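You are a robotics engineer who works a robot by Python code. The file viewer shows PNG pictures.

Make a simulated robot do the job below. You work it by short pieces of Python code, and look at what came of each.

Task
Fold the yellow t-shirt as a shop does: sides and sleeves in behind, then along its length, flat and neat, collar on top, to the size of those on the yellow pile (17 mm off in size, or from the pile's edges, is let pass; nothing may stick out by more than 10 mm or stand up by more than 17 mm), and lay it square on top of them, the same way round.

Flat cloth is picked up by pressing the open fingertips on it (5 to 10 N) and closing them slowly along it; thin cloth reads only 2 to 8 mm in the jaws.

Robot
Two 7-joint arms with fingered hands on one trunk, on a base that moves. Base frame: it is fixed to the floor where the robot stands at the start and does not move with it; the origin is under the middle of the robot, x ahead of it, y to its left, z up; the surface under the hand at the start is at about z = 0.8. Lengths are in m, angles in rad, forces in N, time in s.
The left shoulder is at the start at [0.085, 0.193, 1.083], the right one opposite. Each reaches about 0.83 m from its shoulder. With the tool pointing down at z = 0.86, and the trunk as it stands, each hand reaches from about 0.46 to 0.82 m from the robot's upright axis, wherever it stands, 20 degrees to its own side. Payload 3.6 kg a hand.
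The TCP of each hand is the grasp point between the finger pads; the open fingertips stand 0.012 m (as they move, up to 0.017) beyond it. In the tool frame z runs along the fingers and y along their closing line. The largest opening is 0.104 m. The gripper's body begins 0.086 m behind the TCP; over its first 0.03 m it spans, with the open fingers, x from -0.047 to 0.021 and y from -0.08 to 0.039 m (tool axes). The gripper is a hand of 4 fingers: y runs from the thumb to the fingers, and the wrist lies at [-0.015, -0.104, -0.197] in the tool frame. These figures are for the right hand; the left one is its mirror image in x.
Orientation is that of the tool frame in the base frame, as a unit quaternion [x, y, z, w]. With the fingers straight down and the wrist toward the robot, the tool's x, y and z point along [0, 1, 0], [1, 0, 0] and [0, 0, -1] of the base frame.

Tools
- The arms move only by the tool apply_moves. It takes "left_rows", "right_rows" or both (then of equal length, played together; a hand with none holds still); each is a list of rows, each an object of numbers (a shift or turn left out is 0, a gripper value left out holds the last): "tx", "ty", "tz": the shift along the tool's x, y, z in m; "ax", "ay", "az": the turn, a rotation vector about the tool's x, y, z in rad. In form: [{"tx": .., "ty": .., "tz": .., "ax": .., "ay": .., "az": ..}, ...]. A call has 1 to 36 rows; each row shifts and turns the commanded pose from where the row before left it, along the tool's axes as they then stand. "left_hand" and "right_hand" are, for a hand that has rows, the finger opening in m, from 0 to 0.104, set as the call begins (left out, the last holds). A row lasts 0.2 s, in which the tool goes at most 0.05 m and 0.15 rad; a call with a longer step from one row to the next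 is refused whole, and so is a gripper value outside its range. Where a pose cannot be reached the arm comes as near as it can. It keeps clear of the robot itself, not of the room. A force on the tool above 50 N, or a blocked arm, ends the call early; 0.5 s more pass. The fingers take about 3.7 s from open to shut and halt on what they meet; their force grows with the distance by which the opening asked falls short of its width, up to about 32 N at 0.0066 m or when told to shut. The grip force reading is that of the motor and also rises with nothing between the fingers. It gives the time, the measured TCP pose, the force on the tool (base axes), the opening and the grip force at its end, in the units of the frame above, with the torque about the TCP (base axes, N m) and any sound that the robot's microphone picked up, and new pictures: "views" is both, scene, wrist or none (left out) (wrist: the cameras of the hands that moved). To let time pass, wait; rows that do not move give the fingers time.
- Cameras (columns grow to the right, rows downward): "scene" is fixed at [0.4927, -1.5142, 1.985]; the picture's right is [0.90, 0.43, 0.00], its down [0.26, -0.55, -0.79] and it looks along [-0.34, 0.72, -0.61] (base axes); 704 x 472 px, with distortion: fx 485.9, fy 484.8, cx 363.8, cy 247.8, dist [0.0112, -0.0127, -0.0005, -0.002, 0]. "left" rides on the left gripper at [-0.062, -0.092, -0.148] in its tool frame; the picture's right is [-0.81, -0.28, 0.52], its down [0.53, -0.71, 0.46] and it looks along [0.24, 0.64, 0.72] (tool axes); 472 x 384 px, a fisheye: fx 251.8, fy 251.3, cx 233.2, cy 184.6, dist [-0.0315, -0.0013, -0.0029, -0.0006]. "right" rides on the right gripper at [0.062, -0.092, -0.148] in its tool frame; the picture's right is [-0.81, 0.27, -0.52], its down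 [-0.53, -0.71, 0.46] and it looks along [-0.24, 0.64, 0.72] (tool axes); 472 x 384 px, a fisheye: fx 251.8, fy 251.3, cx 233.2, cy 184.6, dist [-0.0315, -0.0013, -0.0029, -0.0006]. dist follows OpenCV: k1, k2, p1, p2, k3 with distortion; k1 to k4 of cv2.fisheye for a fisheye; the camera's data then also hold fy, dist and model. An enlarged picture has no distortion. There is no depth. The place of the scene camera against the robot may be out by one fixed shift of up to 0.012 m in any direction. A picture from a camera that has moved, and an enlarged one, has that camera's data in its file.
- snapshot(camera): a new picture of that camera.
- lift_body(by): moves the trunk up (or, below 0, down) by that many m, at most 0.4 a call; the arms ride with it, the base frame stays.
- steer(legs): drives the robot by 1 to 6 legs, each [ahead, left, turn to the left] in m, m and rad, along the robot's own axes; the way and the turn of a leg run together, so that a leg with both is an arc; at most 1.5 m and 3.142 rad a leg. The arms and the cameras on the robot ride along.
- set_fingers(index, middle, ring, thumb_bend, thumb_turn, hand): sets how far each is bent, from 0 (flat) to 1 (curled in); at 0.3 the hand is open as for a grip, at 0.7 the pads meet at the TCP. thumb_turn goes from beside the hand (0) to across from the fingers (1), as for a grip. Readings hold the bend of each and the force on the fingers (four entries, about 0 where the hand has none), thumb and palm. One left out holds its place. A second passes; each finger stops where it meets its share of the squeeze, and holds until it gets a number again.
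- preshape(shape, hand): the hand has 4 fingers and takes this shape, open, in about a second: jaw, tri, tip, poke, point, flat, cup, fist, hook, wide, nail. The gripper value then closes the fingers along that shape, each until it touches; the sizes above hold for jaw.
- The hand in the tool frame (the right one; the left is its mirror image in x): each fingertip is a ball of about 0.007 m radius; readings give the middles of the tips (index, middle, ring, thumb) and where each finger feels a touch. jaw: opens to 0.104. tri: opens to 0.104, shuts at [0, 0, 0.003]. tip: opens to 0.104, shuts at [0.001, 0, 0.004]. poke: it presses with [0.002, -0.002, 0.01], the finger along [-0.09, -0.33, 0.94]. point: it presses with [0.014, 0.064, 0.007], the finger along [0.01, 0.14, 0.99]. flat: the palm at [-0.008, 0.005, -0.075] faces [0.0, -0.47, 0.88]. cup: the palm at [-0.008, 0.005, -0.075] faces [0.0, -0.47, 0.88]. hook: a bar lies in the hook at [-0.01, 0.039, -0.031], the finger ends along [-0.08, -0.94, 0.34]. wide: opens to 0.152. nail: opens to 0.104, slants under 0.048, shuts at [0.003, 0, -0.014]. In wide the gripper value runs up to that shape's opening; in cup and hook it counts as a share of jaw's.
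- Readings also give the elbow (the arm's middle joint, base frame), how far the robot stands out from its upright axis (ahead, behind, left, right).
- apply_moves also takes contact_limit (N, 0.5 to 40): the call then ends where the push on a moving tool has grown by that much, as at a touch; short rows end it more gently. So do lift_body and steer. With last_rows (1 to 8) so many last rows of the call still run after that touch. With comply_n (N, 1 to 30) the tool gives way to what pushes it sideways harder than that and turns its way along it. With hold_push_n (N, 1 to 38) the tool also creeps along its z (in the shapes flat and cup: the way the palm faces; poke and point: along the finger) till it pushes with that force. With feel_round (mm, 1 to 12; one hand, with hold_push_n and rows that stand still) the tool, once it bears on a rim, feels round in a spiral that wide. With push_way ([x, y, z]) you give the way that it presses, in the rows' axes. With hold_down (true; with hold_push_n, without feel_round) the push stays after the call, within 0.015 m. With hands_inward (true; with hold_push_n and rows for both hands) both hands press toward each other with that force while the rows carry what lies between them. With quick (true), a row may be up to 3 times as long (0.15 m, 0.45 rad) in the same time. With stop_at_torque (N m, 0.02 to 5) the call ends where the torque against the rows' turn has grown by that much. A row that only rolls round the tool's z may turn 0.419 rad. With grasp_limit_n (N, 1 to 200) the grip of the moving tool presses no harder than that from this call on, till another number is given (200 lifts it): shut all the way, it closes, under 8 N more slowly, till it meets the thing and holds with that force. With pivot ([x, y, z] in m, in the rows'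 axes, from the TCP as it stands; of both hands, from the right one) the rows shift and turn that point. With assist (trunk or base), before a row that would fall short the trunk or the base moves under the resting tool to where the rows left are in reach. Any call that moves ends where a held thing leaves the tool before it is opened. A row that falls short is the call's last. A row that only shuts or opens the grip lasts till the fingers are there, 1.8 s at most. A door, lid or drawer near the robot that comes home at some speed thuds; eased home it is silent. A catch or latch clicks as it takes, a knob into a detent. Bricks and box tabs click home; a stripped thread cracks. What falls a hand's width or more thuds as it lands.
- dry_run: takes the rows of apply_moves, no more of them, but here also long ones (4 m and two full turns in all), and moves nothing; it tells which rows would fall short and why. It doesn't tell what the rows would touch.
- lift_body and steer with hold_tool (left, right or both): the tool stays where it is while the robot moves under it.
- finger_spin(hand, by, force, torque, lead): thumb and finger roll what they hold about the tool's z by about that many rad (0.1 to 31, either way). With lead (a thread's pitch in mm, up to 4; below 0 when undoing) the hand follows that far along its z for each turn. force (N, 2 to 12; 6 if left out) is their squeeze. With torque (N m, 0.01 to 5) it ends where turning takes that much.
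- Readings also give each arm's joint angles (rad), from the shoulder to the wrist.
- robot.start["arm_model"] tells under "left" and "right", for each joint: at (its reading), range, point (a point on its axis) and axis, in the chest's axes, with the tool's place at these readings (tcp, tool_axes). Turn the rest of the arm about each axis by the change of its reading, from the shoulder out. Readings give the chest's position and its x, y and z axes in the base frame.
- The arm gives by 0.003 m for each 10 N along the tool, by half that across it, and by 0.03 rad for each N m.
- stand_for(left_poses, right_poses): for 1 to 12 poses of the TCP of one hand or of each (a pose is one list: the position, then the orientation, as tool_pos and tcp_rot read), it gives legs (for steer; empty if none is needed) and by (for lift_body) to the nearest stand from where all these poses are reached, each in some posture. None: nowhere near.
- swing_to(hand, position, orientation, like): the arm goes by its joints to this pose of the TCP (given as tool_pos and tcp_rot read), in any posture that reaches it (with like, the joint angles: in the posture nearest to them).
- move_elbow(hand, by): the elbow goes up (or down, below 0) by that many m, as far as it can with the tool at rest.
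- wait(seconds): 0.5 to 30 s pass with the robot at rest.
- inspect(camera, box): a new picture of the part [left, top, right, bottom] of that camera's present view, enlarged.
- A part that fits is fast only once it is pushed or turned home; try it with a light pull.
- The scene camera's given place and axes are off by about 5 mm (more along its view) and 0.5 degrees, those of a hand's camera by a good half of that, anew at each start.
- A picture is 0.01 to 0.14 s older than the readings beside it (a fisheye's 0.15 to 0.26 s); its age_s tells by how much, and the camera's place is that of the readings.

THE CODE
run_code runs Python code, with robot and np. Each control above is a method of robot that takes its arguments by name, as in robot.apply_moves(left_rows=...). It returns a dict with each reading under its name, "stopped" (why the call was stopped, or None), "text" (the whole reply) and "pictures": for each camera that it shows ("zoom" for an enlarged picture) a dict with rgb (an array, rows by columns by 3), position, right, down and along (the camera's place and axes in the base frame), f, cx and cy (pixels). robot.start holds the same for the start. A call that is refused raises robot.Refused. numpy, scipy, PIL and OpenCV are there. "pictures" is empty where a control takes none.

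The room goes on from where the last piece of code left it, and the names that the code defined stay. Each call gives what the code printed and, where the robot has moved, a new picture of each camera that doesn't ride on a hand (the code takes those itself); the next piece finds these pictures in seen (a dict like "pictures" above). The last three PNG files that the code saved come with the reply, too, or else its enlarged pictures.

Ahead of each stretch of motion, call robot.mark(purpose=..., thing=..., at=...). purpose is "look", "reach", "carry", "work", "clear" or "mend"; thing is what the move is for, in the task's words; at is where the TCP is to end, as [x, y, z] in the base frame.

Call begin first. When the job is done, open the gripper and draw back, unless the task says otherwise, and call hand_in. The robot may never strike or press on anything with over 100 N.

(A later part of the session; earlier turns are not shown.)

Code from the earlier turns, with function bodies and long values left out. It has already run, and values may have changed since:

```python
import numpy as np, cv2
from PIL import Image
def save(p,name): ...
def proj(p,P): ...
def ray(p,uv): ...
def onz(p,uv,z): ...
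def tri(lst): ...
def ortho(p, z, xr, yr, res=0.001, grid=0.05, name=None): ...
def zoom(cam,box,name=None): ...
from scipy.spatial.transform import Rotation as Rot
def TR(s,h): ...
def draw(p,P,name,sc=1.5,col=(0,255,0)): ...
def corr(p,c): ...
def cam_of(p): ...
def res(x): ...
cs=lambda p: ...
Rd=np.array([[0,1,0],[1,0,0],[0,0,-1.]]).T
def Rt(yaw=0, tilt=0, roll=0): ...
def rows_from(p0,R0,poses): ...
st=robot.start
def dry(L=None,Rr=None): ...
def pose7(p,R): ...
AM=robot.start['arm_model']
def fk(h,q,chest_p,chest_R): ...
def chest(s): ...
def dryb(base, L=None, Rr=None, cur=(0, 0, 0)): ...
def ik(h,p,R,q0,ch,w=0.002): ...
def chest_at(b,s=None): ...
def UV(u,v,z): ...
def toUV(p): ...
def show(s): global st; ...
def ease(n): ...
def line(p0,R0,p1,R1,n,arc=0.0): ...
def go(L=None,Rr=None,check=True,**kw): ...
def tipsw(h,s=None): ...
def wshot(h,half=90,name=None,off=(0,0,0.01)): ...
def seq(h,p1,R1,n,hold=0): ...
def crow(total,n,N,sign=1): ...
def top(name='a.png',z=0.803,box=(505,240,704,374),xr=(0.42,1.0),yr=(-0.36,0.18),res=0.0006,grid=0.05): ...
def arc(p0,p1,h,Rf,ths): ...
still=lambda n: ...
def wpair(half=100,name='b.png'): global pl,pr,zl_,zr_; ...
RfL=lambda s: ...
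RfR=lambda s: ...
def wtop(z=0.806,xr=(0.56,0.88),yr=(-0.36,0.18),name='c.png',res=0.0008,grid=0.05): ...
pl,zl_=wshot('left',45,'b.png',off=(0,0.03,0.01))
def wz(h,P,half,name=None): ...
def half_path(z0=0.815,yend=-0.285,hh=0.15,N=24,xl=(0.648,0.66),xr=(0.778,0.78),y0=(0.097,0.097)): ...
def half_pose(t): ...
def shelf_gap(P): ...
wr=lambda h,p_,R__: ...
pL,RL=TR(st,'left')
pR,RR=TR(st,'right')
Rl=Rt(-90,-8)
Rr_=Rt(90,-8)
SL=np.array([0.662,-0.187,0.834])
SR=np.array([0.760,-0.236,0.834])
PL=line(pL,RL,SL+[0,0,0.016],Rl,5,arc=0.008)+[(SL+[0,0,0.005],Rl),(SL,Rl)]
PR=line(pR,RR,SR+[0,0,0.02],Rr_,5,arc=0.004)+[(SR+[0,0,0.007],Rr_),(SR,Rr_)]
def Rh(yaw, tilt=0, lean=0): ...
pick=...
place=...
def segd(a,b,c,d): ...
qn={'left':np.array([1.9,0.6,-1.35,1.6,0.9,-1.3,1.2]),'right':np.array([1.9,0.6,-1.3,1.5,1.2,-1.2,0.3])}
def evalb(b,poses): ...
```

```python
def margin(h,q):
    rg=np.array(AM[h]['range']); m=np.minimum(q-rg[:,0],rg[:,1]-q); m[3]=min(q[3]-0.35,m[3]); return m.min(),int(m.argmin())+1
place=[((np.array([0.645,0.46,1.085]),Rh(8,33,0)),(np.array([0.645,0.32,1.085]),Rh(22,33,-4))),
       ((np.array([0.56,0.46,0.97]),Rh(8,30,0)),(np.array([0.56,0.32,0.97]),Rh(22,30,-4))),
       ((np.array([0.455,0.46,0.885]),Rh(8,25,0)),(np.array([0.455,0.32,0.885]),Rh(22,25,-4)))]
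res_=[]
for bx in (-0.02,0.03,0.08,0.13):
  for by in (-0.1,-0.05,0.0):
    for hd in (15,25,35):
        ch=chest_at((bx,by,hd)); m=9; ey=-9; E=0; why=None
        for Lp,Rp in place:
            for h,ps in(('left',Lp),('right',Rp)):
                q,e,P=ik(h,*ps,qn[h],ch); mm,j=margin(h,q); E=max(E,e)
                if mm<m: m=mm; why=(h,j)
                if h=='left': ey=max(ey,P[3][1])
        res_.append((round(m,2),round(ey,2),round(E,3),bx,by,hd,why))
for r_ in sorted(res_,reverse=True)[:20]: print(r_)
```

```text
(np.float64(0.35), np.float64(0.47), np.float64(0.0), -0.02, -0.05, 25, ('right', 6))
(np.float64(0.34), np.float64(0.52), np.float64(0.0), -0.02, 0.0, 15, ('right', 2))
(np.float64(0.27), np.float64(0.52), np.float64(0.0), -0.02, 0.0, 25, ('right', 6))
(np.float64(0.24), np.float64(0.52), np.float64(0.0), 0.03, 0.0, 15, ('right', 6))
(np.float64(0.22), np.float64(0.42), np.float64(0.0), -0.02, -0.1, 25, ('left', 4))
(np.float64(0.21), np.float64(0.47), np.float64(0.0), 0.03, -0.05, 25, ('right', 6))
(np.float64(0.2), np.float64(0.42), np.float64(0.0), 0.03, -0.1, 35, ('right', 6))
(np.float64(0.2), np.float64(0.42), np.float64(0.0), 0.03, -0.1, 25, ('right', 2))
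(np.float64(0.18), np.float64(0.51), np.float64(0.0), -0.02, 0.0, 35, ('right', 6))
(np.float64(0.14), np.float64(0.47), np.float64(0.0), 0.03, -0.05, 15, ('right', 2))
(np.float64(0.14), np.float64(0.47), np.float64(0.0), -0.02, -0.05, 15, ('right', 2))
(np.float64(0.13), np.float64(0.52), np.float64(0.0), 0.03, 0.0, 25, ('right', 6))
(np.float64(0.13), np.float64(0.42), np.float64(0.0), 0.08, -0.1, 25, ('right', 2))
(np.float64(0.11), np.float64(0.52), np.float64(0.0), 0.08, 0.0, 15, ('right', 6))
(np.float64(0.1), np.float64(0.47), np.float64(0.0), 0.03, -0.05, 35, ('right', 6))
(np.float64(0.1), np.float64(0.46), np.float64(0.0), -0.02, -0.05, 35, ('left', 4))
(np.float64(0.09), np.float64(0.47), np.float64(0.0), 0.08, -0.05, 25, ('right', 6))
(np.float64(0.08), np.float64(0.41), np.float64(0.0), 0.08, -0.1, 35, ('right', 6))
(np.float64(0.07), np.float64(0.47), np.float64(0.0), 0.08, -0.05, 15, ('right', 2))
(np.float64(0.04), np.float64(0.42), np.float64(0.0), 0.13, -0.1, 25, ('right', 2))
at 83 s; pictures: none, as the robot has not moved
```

```python
C0=np.array([0.722,-0.212]); 
def slide_path(C1,psi,n=22,z=0.818):
    t0=C0+0.008*np.array([-1,0])
    e=np.array([np.cos(np.radians(psi)),np.sin(np.radians(psi))]); t1=np.array(C1)+0.008*np.array([-e[1],e[0]])
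    return line(np.r_[t0,z],Rh(88,1),np.r_[t1,z],Rh(psi,1),n)
Lpark=(np.array([0.70,0.22,0.885]),Rh(-10,0))
for C1,psi in [((0.585,0.035),30),((0.60,0.04),30),((0.60,0.06),28),((0.58,0.02),25)]:
    P=[(np.array([0.714,-0.212,0.83]),Rh(88,1))]+slide_path(C1,psi,10)
    d=dry([Lpark]*len(P),P)['text']; print(C1,psi,' | '.join(x for x in d.split('\n') if 'fingertips' not in x))
def pair(c,psi,z,tilt,half=0.07,dl=0,dr=16,lean=(4,-4)):
    e=np.array([np.cos(np.radians(psi)),np.sin(np.radians(psi))]); n=np.array([-e[1],e[0]])
    return (np.r_[np.array(c)+half*n,z],Rh(psi+dl,tilt,lean[0])),(np.r_[np.array(c)-half*n,z],Rh(psi+dr,tilt,lean[1]))
e30=np.array([np.cos(np.radians(30)),0.5]); F=np.array([0.595,0.04])+0.10*e30
seqp=[pair(F,30,0.818,-5),pair(F-0.07*e30,30,0.92,5),pair(F-0.13*e30,30,1.06,15),pair((0.58,0.22),15,1.10,25,dl=4,dr=19,lean=(2,-4))]+place
for b in [(0.02,-0.09,26),(0.0,-0.08,25),(0.04,-0.1,28)]:
    print(b); [print('  ',x) for x in evalb(b,seqp)]
    print(dryb(b,[x[0] for x in seqp],[x[1] for x in seqp],cur=(0.2075,0,0)))
```

```text
(0.585, 0.035) 30 every row is in reach
(0.6, 0.04) 30 every row is in reach
(0.6, 0.06) 28 every row is in reach
(0.58, 0.02) 25 every row is in reach
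(0.02, -0.09, 26)
   e 0.000 0.000 J4 1.05 1.19 J6 -1.26 -1.06 J7 1.12 0.15 J2 0.07 0.66 arms 0.222 elbL [0.29 0.25 1.02]
   e 0.000 0.000 J4 1.61 1.76 J6 -1.57 -1.10 J7 1.42 0.44 J2 0.21 0.99 arms 0.229 elbL [0.27 0.29 1.06]
   e 0.000 0.000 J4 1.83 2.02 J6 -1.84 -1.22 J7 1.53 0.56 J2 0.20 1.15 arms 0.234 elbL [0.27 0.28 1.14]
   e 0.000 0.000 J4 1.77 1.83 J6 -1.31 -1.48 J7 0.96 1.04 J2 0.69 0.52 arms 0.229 elbL [0.16 0.39 1.12]
   e 0.000 0.000 J4 0.97 1.05 J6 -0.75 -1.28 J7 -0.02 1.24 J2 0.60 -0.05 arms 0.221 elbL [0.19 0.38 1.09]
   e 0.000 0.000 J4 1.46 1.37 J6 -0.57 -1.50 J7 0.28 1.42 J2 0.96 -0.04 arms 0.222 elbL [0.09 0.42 1.05]
   e 0.000 0.000 J4 1.76 1.52 J6 -0.42 -1.70 J7 0.44 1.56 J2 1.27 -0.14 arms 0.221 elbL [-0.01  0.43  1.05]
every row is in reach
(0.0, -0.08, 25)
   e 0.000 0.000 J4 0.91 1.05 J6 -1.23 -1.06 J7 1.08 0.04 J2 0.00 0.61 arms 0.222 elbL [0.29 0.23 1.03]
   e 0.000 0.000 J4 1.52 1.66 J6 -1.54 -1.08 J7 1.40 0.35 J2 0.17 0.95 arms 0.229 elbL [0.27 0.28 1.06]
   e 0.000 0.000 J4 1.75 1.93 J6 -1.81 -1.20 J7 1.51 0.48 J2 0.16 1.12 arms 0.234 elbL [0.26 0.28 1.14]
   e 0.000 0.000 J4 1.72 1.78 J6 -1.30 -1.42 J7 0.97 0.99 J2 0.65 0.53 arms 0.229 elbL [0.16 0.39 1.12]
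   e 0.000 0.000 J4 0.91 0.99 J6 -0.74 -1.22 J7 -0.03 1.21 J2 0.56 -0.05 arms 0.221 elbL [0.19 0.38 1.09]
   e 0.000 0.000 J4 1.43 1.35 J6 -0.57 -1.45 J7 0.32 1.39 J2 0.93 -0.02 arms 0.222 elbL [0.08 0.43 1.05]
   e 0.000 0.000 J4 1.75 1.52 J6 -0.45 -1.66 J7 0.51 1.53 J2 1.24 -0.10 arms 0.221 elbL [-0.01  0.44  1.05]
every row is in reach
(0.04, -0.1, 28)
   e 0.000 0.000 J4 1.14 1.33 J6 -1.28 -1.07 J7 1.14 0.27 J2 0.10 0.74 arms 0.222 elbL [0.29 0.26 1.02]
   e 0.000 0.000 J4 1.68 1.86 J6 -1.58 -1.11 J7 1.43 0.54 J2 0.23 1.04 arms 0.229 elbL [0.28 0.29 1.06]
   e 0.000 0.000 J4 1.89 2.10 J6 -1.85 -1.25 J7 1.54 0.65 J2 0.21 1.19 arms 0.234 elbL [0.28 0.29 1.14]
   e 0.000 0.000 J4 1.81 1.89 J6 -1.30 -1.55 J7 0.95 1.09 J2 0.70 0.53 arms 0.229 elbL [0.16 0.39 1.12]
   e 0.000 0.000 J4 1.00 1.12 J6 -0.76 -1.35 J7 -0.04 1.27 J2 0.60 -0.02 arms 0.220 elbL [0.19 0.38 1.09]
   e 0.000 0.000 J4 1.47 1.41 J6 -0.58 -1.57 J7 0.22 1.45 J2 0.96 -0.04 arms 0.222 elbL [0.09 0.41 1.05]
   e 0.000 0.000 J4 1.76 1.52 J6 -0.41 -1.75 J7 0.34 1.59 J2 1.27 -0.15 arms 0.221 elbL [-0.01  0.42  1.05]
every row is in reach
at 83 s; pictures: scene
```

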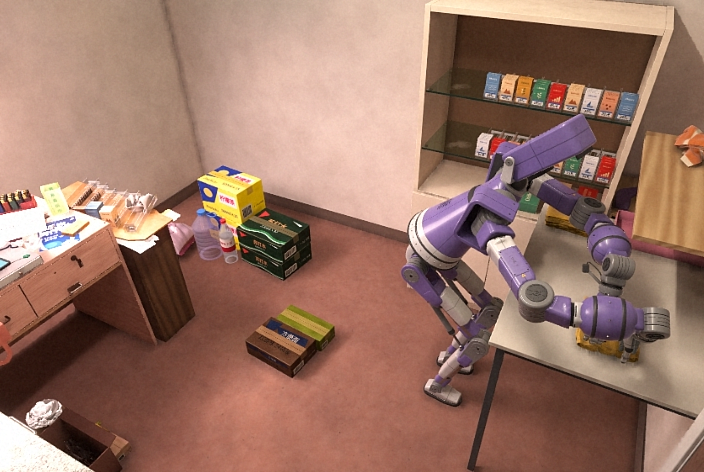

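```python
robot.mark(purpose='reach',thing='folded yellow t-shirt, to slide it round',at=[0.714,-0.212,0.82])
pL,RL=TR(st,'left');pR,RR=TR(st,'right')
N=18
PL=line(pL,RL,[0.68,0.20,0.885],Rh(5,3),N,arc=0.012)
PL=[(p_+np.array([-0.035*np.sin(np.pi*(i+1)/N),0,0]),R__) for i,(p_,R__) in enumerate(PL)]
print(np.round([shelf_gap(wr('left',*x)) for x in PL],3))
PR=line(pR,RR,pR+[0,0.005,0.008],Rh(90,-4),5)
PR+=line(*PR[-1],[0.714,-0.212,0.848],Rh(88,1),N-5,arc=0.008)
s=go(PL,PR,right_hand=0.104,left_hand=0.032)
print(tipsw('right'))
p=top(z=0.815,box=(555,270,675,385),xr=(0.56,0.88),yr=(-0.38,0.02),res=0.0005,grid=0.02)
wtop(z=0.815,xr=(0.59,0.85),yr=(-0.36,-0.04),res=0.0005,grid=0.02,name='c.png'); wpair(150)
```

```text
[0.089 0.09  0.092 0.096 0.102 0.109 0.117 0.125 0.133 0.14  0.145 0.149
 0.151 0.152 0.151 0.149 0.146 0.142]
stopped None t 87.5
left [0.6818 0.201  0.8851] F [-0.3, 0.0, 0.1] op 0.0314 g 0.1 ff [0.0, 0.0, 0.0, 0.0, 0.0, 0.0] elb [0.442, 0.468, 1.082] q [2.147, 1.168, -1.588, 2.393, 0.866, -1.395, 1.379]
right [ 0.7147 -0.2116  0.8474] F [0.2, -0.4, -0.3] op 0.0995 g 0.0 ff [0.0, 0.0, 0.0, 0.0, 0.0, 0.1] elb [0.467, -0.442, 1.01] q [1.682, 1.0, -1.035, 1.627, 1.883, -1.349, -1.016]
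["left joints allow a turn about the tool's z of: [4.189, -1.571]", "right joints allow a turn about the tool's z of: [3.491, -2.269]", 'robot x, y, heading: [0.2064, 0.0018, -0.003]', 'stands out: [0.57, 0.28, 0.53, 0.52]', 'chest position: [0.2752, -0.0003, 1.0946]']
[[ 0.7093 -0.1531  0.8448]
 [ 0.7282 -0.1525  0.8437]
 [ 0.7451 -0.1527  0.8467]
 [ 0.7131 -0.2707  0.8445]]
at 87 s; pictures: scene, a.png, c.png, b.png
```

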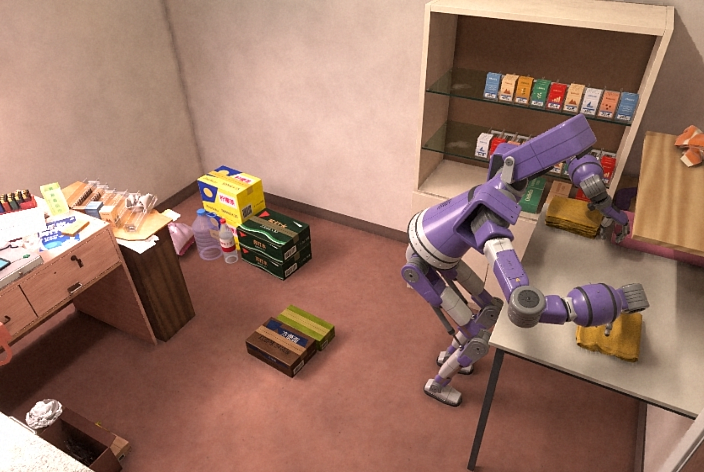

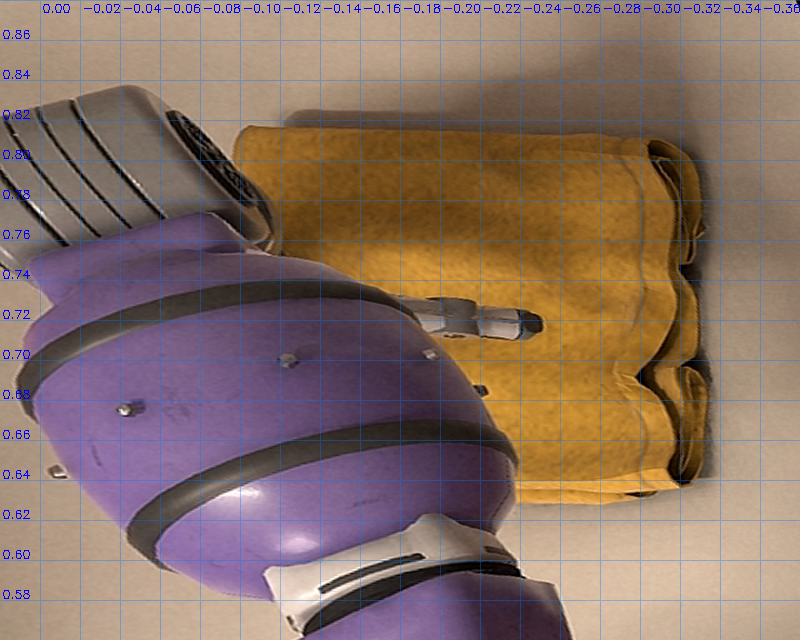

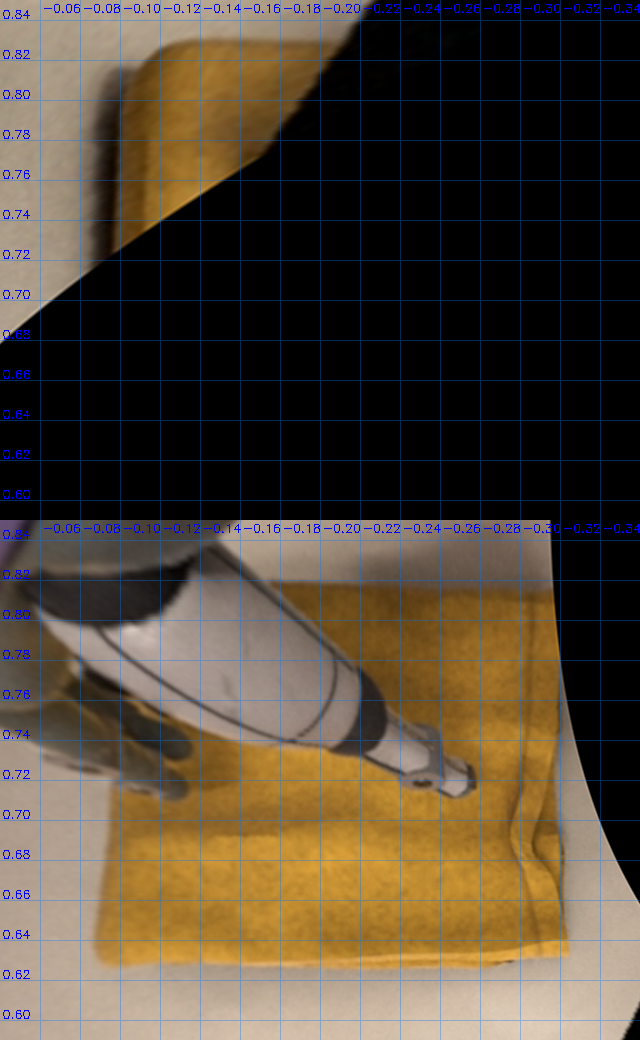

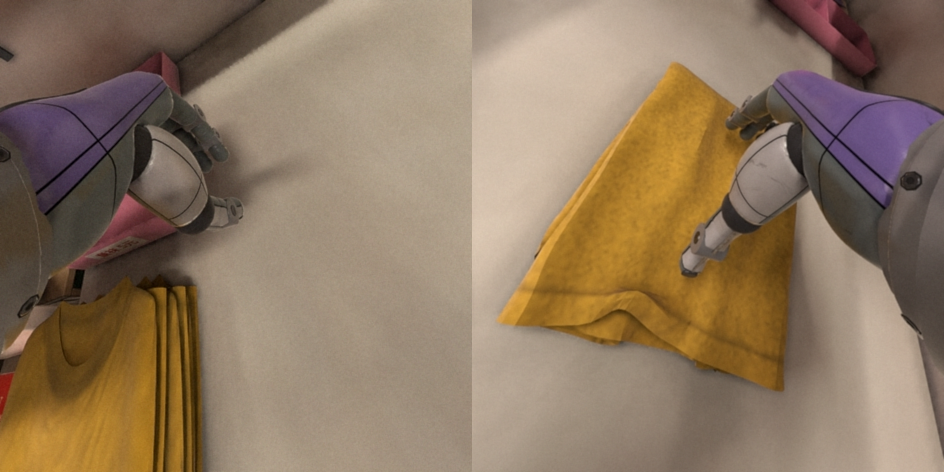

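```python
pileL=wz('left',[0.56,0.39,0.85],95,'a.png'); pileL_full=robot.snapshot(camera='left')['pictures']['left']
robot.mark(purpose='work',thing='slide the folded yellow t-shirt round on the table',at=[0.591,0.047,0.817])
s=go(None,seq('right',[0.7145,-0.212,0.833],Rh(88,1),2,7),hold_push_n=5)
print(tipsw('right'))
ortho(pileL_full,0.855,(0.40,0.70),(0.26,0.53),res=0.0004,grid=0.02,name='c.png')
pr,zr_=wshot('right',150,'b.png')
```

```text
stopped None t 89.6
left [0.6816 0.2005 0.8852] F [-0.2, -0.2, 0.1] op 0.0314 g 0.0 ff [0.1, 0.1, 0.0, 0.0, 0.1, 0.1] elb [0.443, 0.467, 1.082] q [2.147, 1.166, -1.588, 2.395, 0.864, -1.396, 1.379]
right [ 0.7143 -0.2116  0.8174] F [0.2, -0.5, 2.1] op 0.0999 g 0.1 ff [0.1, 0.1, 0.1, 0.0, 0.1, 0.0] elb [0.462, -0.4421, 0.999] q [1.616, 0.998, -1.038, 1.616, 1.864, -1.292, -1.066]
["right joints allow a turn about the tool's z of: [3.491, -2.269]", 'robot x, y, heading: [0.2064, 0.0018, -0.003]', 'stands out: [0.57, 0.28, 0.53, 0.52]', 'chest position: [0.275, -0.0002, 1.0946]']
[[ 0.7089 -0.1531  0.8152]
 [ 0.7279 -0.1525  0.8143]
 [ 0.7447 -0.1527  0.8175]
 [ 0.7127 -0.2707  0.814 ]]
at 91 s; pictures: scene, a.png, c.png, b.png
```

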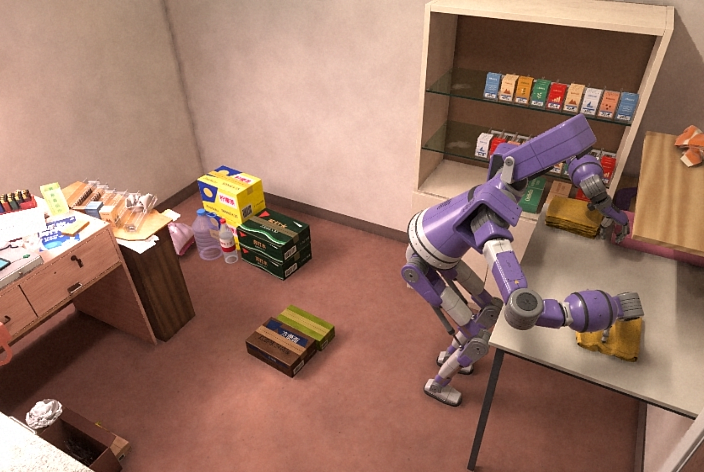

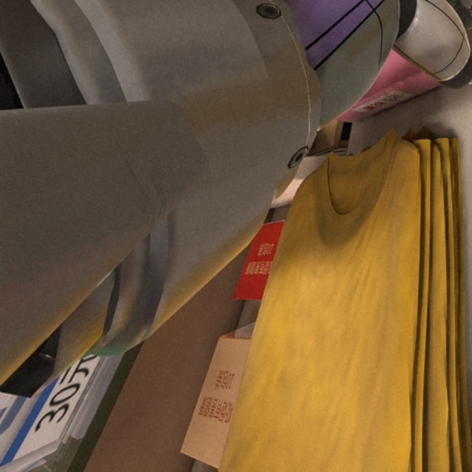

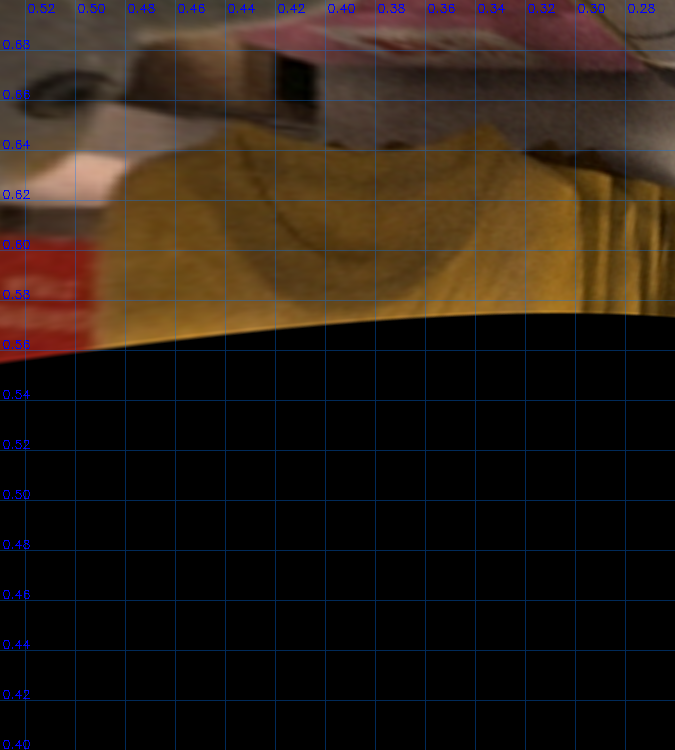

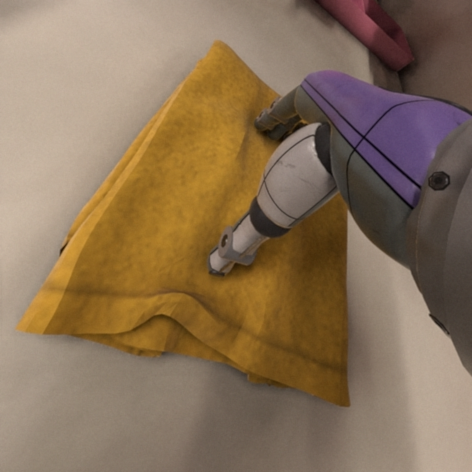

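```python
z=st['right_tool_pos'][2]
C1=np.array([0.595,0.04]);psi=30
t1=np.r_[C1+0.008*np.array([-0.5,0.866]),z]; t0=np.array(st['right_tool_pos'])
SP=line(t0,Rh(88,2.3),t1,Rh(psi,2.3),24)
s=go(None,[(t0,Rh(88,2.3))]*4+SP[:8],hold_push_n=5)
print(tipsw('right'))
pr,zr_=wshot('right',150,'b.png'); zoom('scene',[555,270,675,385],'c.png');
```

```text
stopped None t 94.1
left [0.6815 0.2005 0.8853] F [-0.3, -0.1, 0.1] op 0.0314 g 0.2 ff [0.0, 0.0, 0.0, 0.1, 0.0, 0.0] elb [0.443, 0.467, 1.082] q [2.147, 1.166, -1.588, 2.395, 0.864, -1.396, 1.379]
right [ 0.6787 -0.135   0.8157] F [0.2, -1.7, 4.5] op 0.0918 g 0.1 ff [0.0, 0.1, 0.0, 0.1, 0.0, 0.0] elb [0.448, -0.448, 0.991] q [1.55, 1.033, -1.072, 1.991, 1.559, -1.016, -0.44]
["right joints allow a turn about the tool's z of: [2.793, -2.967]", 'robot x, y, heading: [0.2064, 0.0018, -0.003]', 'stands out: [0.53, 0.28, 0.53, 0.52]', 'chest position: [0.275, -0.0003, 1.0946]']
[[ 0.6896 -0.0855  0.8129]
 [ 0.7087 -0.0818  0.8148]
 [ 0.7251 -0.0877  0.8172]
 [ 0.6588 -0.1884  0.8114]]
at 96 s; pictures: scene, b.png, c.png
```

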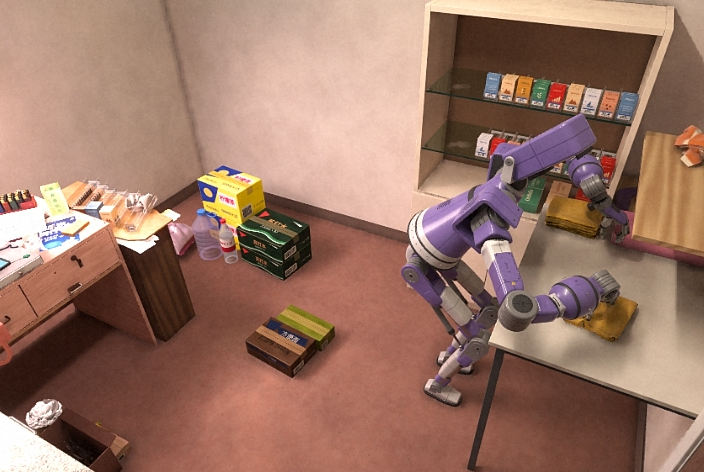

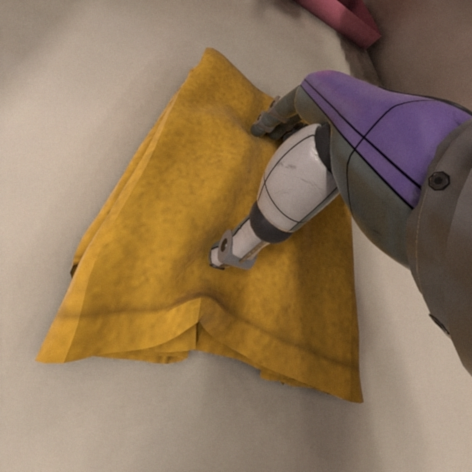

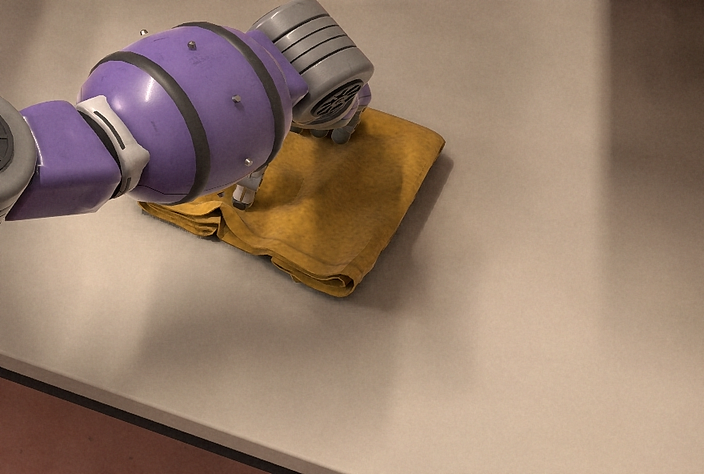

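```python
zA=cs(zoom('scene',[565,305,625,350],'a.png'))
q=robot.snapshot(camera='right')['pictures']['right']; ortho(q,0.815,(0.52,0.84),(-0.30,0.02),res=0.0005,grid=0.02,name='b.png')
p=top(z=0.815,box=(545,270,665,375),xr=(0.52,0.84),yr=(-0.30,0.02),res=0.0005,grid=0.02,name='c.png')
```

```text
at 100 s; pictures: a.png, b.png, c.png
```

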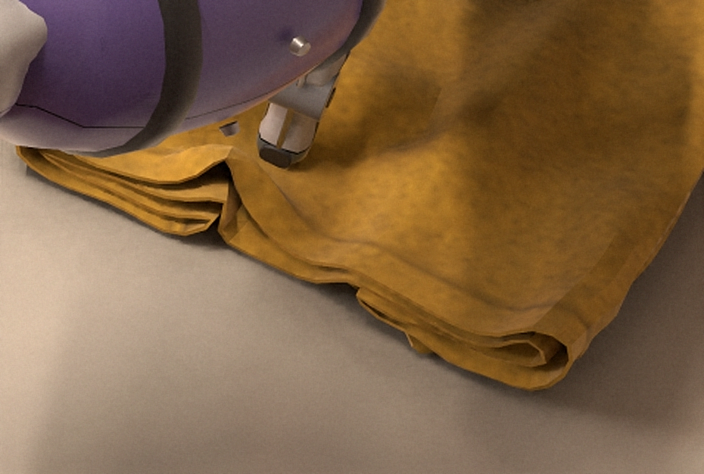

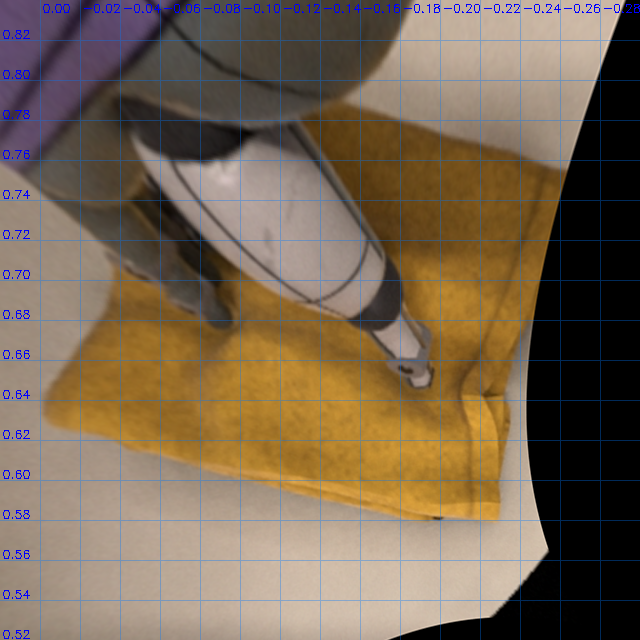

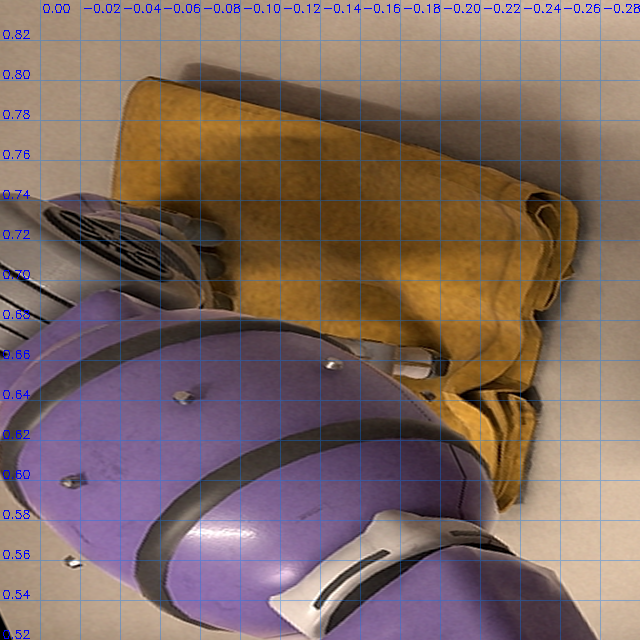

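```python
p0,R0=TR(st,'right'); 
ee=lambda a:np.array([np.cos(np.radians(a)),np.sin(np.radians(a)),0]); nn=lambda a:ee(a+90)
Cn=np.array([0.688,-0.135,0]); g0=Cn+0.058*nn(75)-0.008*ee(75)
g1=np.array([0.602,0.035,0])+0.058*nn(30)-0.008*ee(30)
print(g0,g1)
SP=line(g0+[0,0,0.818],Rh(75,1),g1+[0,0,0.818],Rh(28,1),20)
print(dry(None,SP)['text'])
robot.mark(purpose='mend',thing='pleat in the hem of the folded yellow t-shirt',at=list(g0+[0,0,0.818]))
P=[(p0+[0,0,0.012],R0),(p0+[0,0,0.026],R0)]+line(p0+[0,0,0.026],R0,g0+[0,0,0.84],Rh(75,1),4,arc=0.004)+[(g0+[0,0,0.83],Rh(75,1)),(g0+[0,0,0.822],Rh(75,1))]
s=go(None,P)
s=robot.apply_moves(right_rows=still(5),hold_push_n=4.5); show(s)
print(tipsw('right')); pr,zr_=wshot('right',150,'b.png')
```

```text
[ 0.6299 -0.1277  0.    ] [0.5661 0.0812 0.    ]
every row is in reach
right fingertips at the last pose, as now bent (base frame): [[0.615, 0.115, 0.814], [0.622, 0.099, 0.812], [0.631, 0.085, 0.815], [0.515, 0.056, 0.814]]
stopped None t 104.5
left [0.6816 0.2006 0.8853] F [-0.5, -0.1, 0.0] op 0.0314 g 0.1 ff [0.0, 0.0, 0.0, 0.0, 0.0, 0.0] elb [0.442, 0.467, 1.082] q [2.147, 1.166, -1.588, 2.395, 0.864, -1.396, 1.379]
right [ 0.6283 -0.1271  0.8211] F [-0.2, 0.1, 1.3] op 0.1029 g 0.1 ff [0.0, 0.0, 0.0, 0.1, 0.0, 0.0] elb [0.434, -0.458, 0.997] q [1.524, 1.093, -1.063, 2.164, 1.532, -1.047, -0.368]
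["right joints allow a turn about the tool's z of: [2.618, -3.142]", 'robot x, y, heading: [0.2064, 0.0018, -0.003]', 'stands out: [0.53, 0.28, 0.53, 0.53]', 'chest position: [0.275, -0.0002, 1.0946]']
stopped None t 106.3
left [0.6815 0.2006 0.8853] F [-0.4, -0.1, 0.2] op 0.0314 g 0.1 ff [0.0, 0.1, 0.1, 0.0, 0.1, 0.0] elb [0.443, 0.467, 1.082] q [2.147, 1.166, -1.588, 2.395, 0.864, -1.396, 1.379]
right [ 0.6285 -0.1266  0.8188] F [-0.1, 0.0, 3.9] op 0.1029 g 0.0 ff [0.1, 0.0, 0.1, 0.0, 0.0, 0.0] elb [0.433, -0.458, 0.996] q [1.517, 1.093, -1.065, 2.164, 1.527, -1.038, -0.372]
["right joints allow a turn about the tool's z of: [2.618, -3.142]", 'robot x, y, heading: [0.2064, 0.0018, -0.003]', 'stands out: [0.53, 0.28, 0.53, 0.53]', 'chest position: [0.2749, -0.0002, 1.0946]']
[[ 0.6378 -0.0707  0.8165]
 [ 0.6538 -0.073   0.815 ]
 [ 0.6716 -0.0763  0.8182]
 [ 0.6122 -0.1844  0.8157]]
at 106 s; pictures: scene, b.png
```

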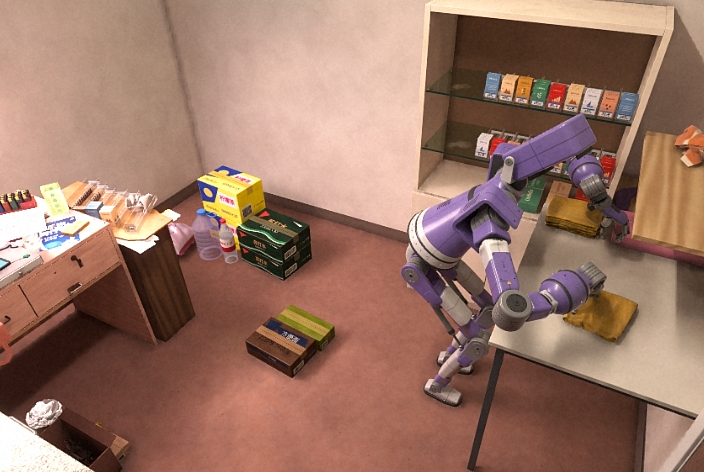

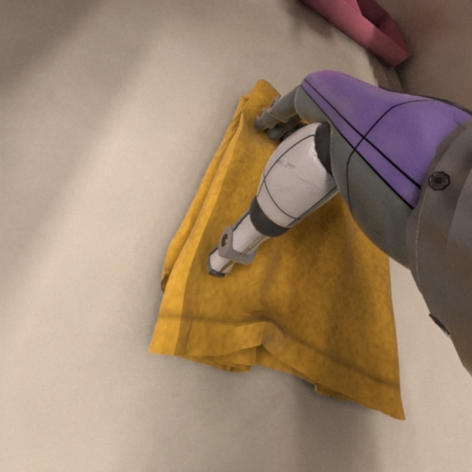

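```python
robot.mark(purpose='work',thing='slide the folded yellow t-shirt round on the table',at=list(g1+[0,0,0.818]))
t0=np.array(st['right_tool_pos'])
SP=line(t0,Rh(75,1),np.r_[g1[:2],t0[2]],Rh(28,1),20)
s=go(None,SP,hold_push_n=4.5)
print(tipsw('right')); wpair(170)
p=top(z=0.815,box=(535,240,655,340),xr=(0.42,0.80),yr=(-0.14,0.22),res=0.0005,grid=0.02,name='c.png')
```

```text
stopped None t 110.8
left [0.6815 0.2005 0.8853] F [-0.5, 0.0, 0.2] op 0.0314 g 0.0 ff [0.1, 0.1, 0.1, 0.0, 0.0, 0.0] elb [0.443, 0.467, 1.082] q [2.147, 1.164, -1.588, 2.395, 0.864, -1.396, 1.379]
right [0.5657 0.0798 0.8181] F [0.4, -1.3, 4.4] op 0.0907 g 0.1 ff [0.1, 0.1, 0.1, 0.1, 0.1, 0.0] elb [0.532, -0.239, 0.887] q [1.447, 0.236, -1.304, 2.34, 0.393, -1.857, 1.112]
["right joints allow a turn about the tool's z of: [0.175, -3.142]", 'robot x, y, heading: [0.2064, 0.0018, -0.003]', 'stands out: [0.53, 0.28, 0.53, 0.31]', 'chest position: [0.275, -0.0003, 1.0946]']
[[0.6077 0.1083 0.8143]
 [0.622  0.0982 0.8145]
 [0.6319 0.0831 0.8179]
 [0.5167 0.0542 0.8156]]
at 114 s; pictures: scene, b.png, c.png
```

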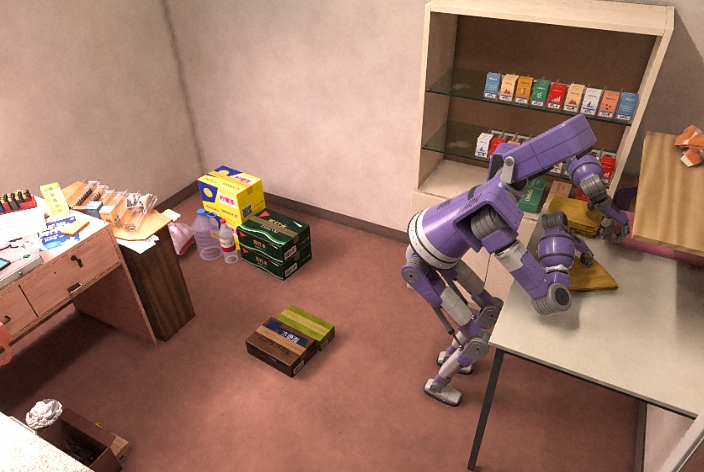

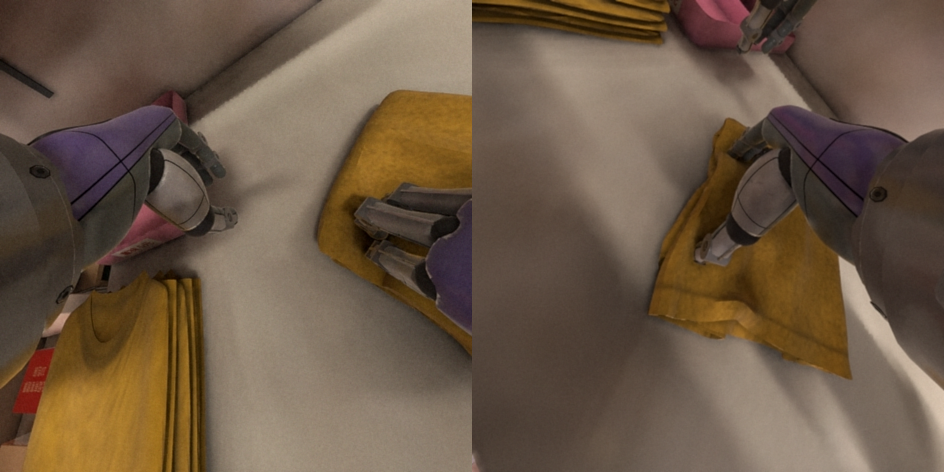

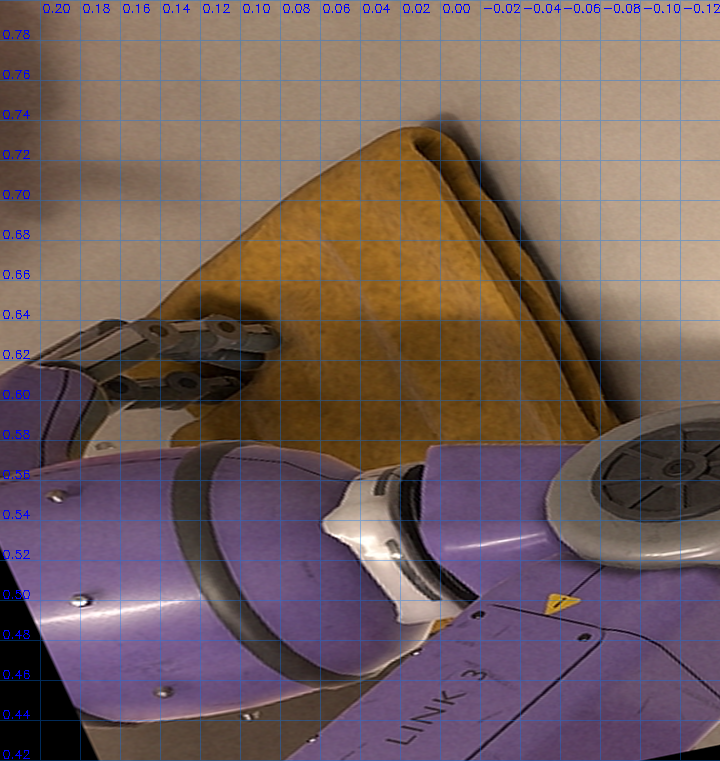

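```python
robot.mark(purpose='reach',thing='fold of the yellow t-shirt',at=[0.715,0.02,0.875])
p0,R0=TR(st,'right')
P=[(p0+[0,0,0.012],R0),(p0+[0.002,-0.001,0.03],R0)]+line(p0+[0.002,-0.001,0.03],R0,[0.715,0.015,0.878],Rh(46,0),11,arc=0.012)
s=go(None,P,right_hand=0.034)
```

```text
stopped None t 117.6
left [0.6817 0.2006 0.8852] F [-0.3, -0.1, -0.1] op 0.0314 g 0.1 ff [0.0, 0.0, 0.0, 0.1, 0.0, 0.1] elb [0.442, 0.467, 1.082] q [2.145, 1.166, -1.588, 2.393, 0.862, -1.396, 1.381]
right [0.715  0.0154 0.8751] F [-0.1, 0.0, -0.3] op 0.0337 g 0.1 ff [0.0, 0.1, 0.0, 0.0, 0.0, 0.1] elb [0.553, -0.32, 0.968] q [1.688, 0.497, -1.045, 1.958, 0.99, -1.396, 0.454]
["right joints allow a turn about the tool's z of: [2.618, -3.142]", 'robot x, y, heading: [0.2064, 0.0018, -0.003]', 'stands out: [0.57, 0.28, 0.53, 0.39]', 'chest position: [0.2751, -0.0002, 1.0951]']
at 118 s; pictures: scene
```

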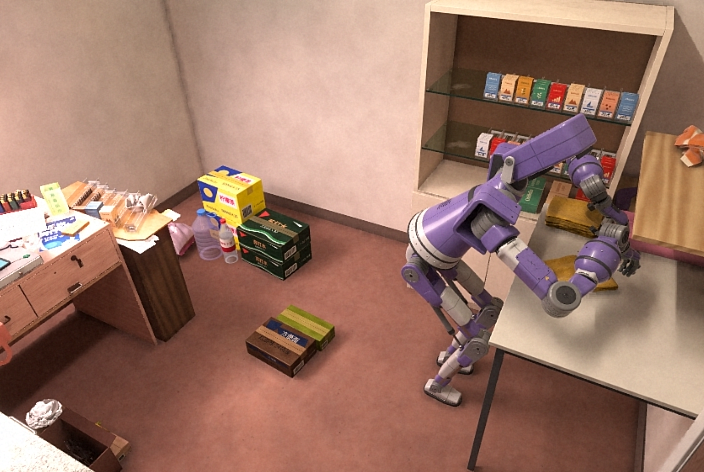

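```python
s=robot.steer(legs=[[-0.200,-0.047,0.454]],hold_tool='both'); show(s)
p=top(z=0.815,box=(535,240,655,340),xr=(0.42,0.80),yr=(-0.14,0.22),res=0.0005,grid=0.02,name='c.png')
wtop(z=0.812,xr=(0.50,0.78),yr=(-0.10,0.22),res=0.0005,grid=0.02,name='a.png'); wpair(190)
```

```text
stopped None t 122.4
left [0.6819 0.2012 0.8855] F [-0.3, -0.5, -0.1] op 0.0314 g 0.1 ff [0.0, 0.0, 0.1, 0.0, 0.0, 0.0] elb [0.286, 0.279, 1.073] q [2.112, 0.171, -1.51, 0.984, 1.159, -0.97, 0.548]
right [0.7148 0.0167 0.875 ] F [-0.1, -0.1, -0.3] op 0.0337 g 0.0 ff [0.0, 0.0, 0.1, 0.1, 0.0, 0.0] elb [0.479, -0.284, 0.994] q [1.719, 0.691, -0.88, 1.405, 1.049, -1.258, 0.18]
['robot x, y, heading: [0.027, -0.089, 0.458]', 'stands out: [0.78, 0.28, 0.29, 0.45]', 'chest position: [0.0855, -0.06, 1.0957]']
at 122 s; pictures: scene, c.png, a.png, b.png
```

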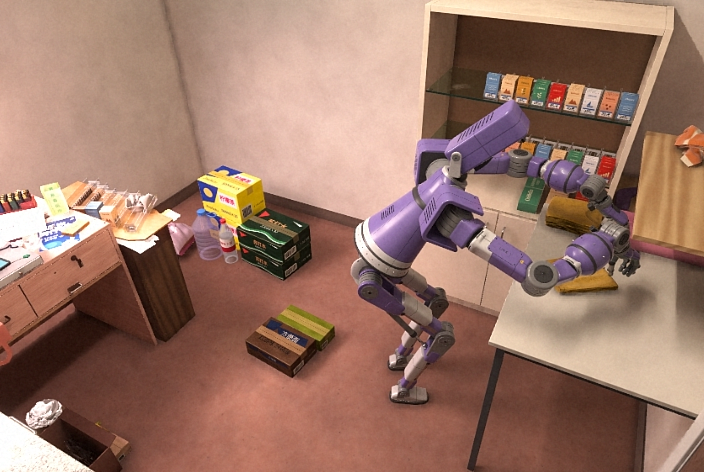

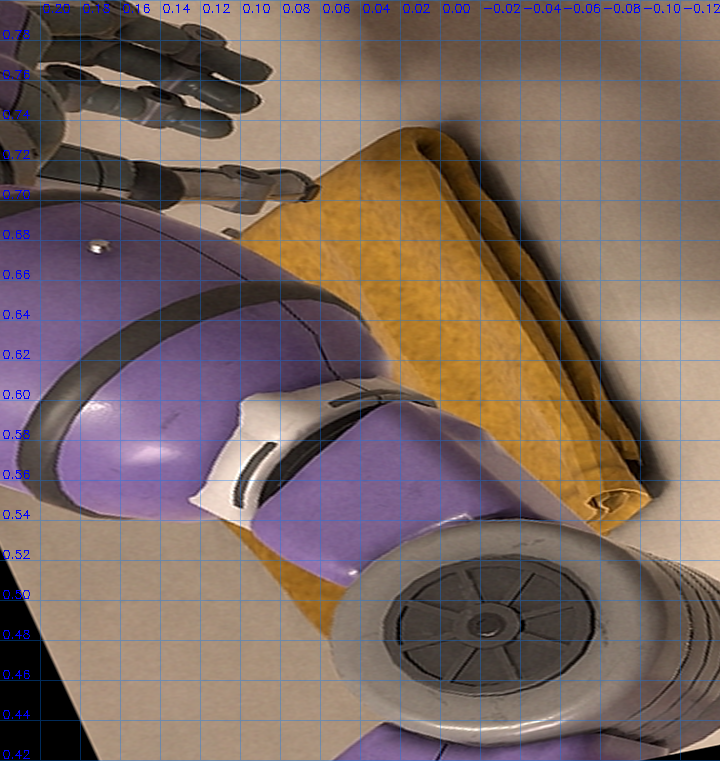

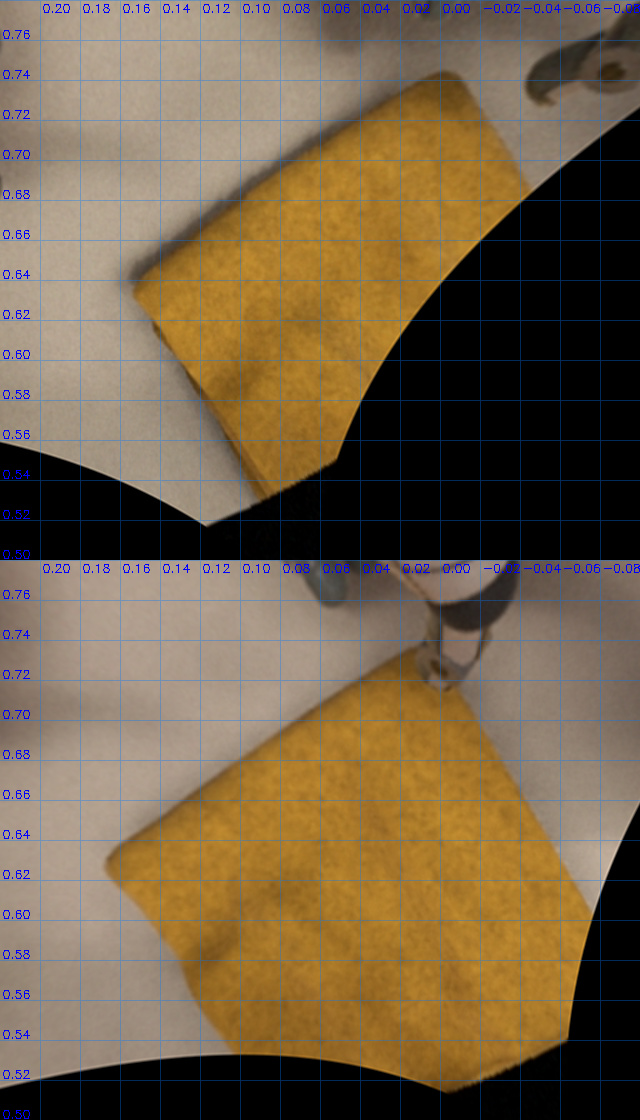

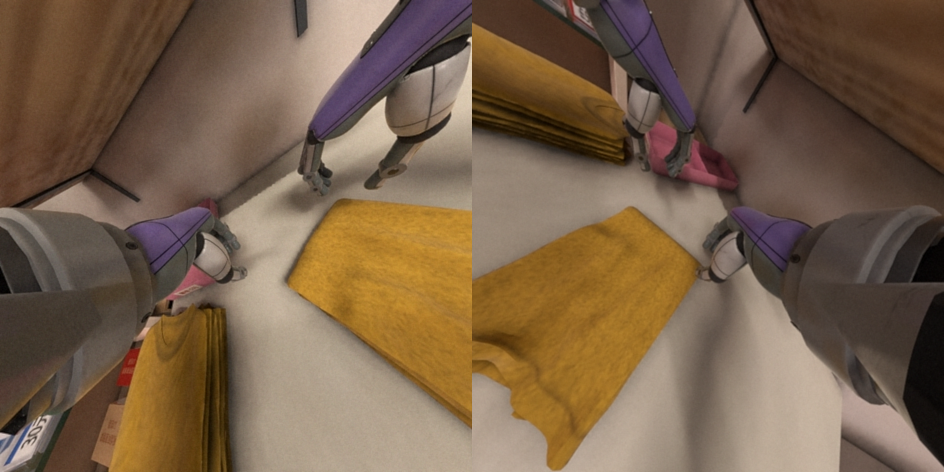

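```python
print('fold L',tri([(zl_,(288,283)),(zr_,(160,207))]))
ims=[]
for h in('left','right'):
    q=wz(h,[0.63,0.06,0.82],130); ortho(q,0.822,(0.44,0.78),(-0.12,0.20),res=0.0005,grid=0.02,name='_.bmp'); ims.append(np.array(Image.open('_.bmp')))
Image.fromarray(np.hstack(ims)).save('a.png')
ims=[]
for h,q in(('left',zl_),('s',cs(zoom('scene',[535,180,625,250])))):
    ortho(q,0.855,(0.40,0.72),(0.25,0.53),res=0.0005,grid=0.02,name='_.bmp'); ims.append(np.array(Image.open('_.bmp')))
Image.fromarray(np.hstack(ims)).save('b.png')
# shelf front edge in the left view, against the plane z=1.155
for uv in [(0,190),(90,168)]: print(onz(zl_,uv,1.155))
Image.fromarray(np.hstack([robot.snapshot(camera=h)['pictures'][h]['rgb'] for h in('left','right')])).save('c.png')
```

```text
fold L (array([0.6294, 0.1482, 0.8333]), [np.float64(0.0024), np.float64(0.0024)])
[0.8419 0.4873 1.155 ]
[1.109 0.561 1.155]
at 122 s; pictures: a.png, b.png, c.png
```

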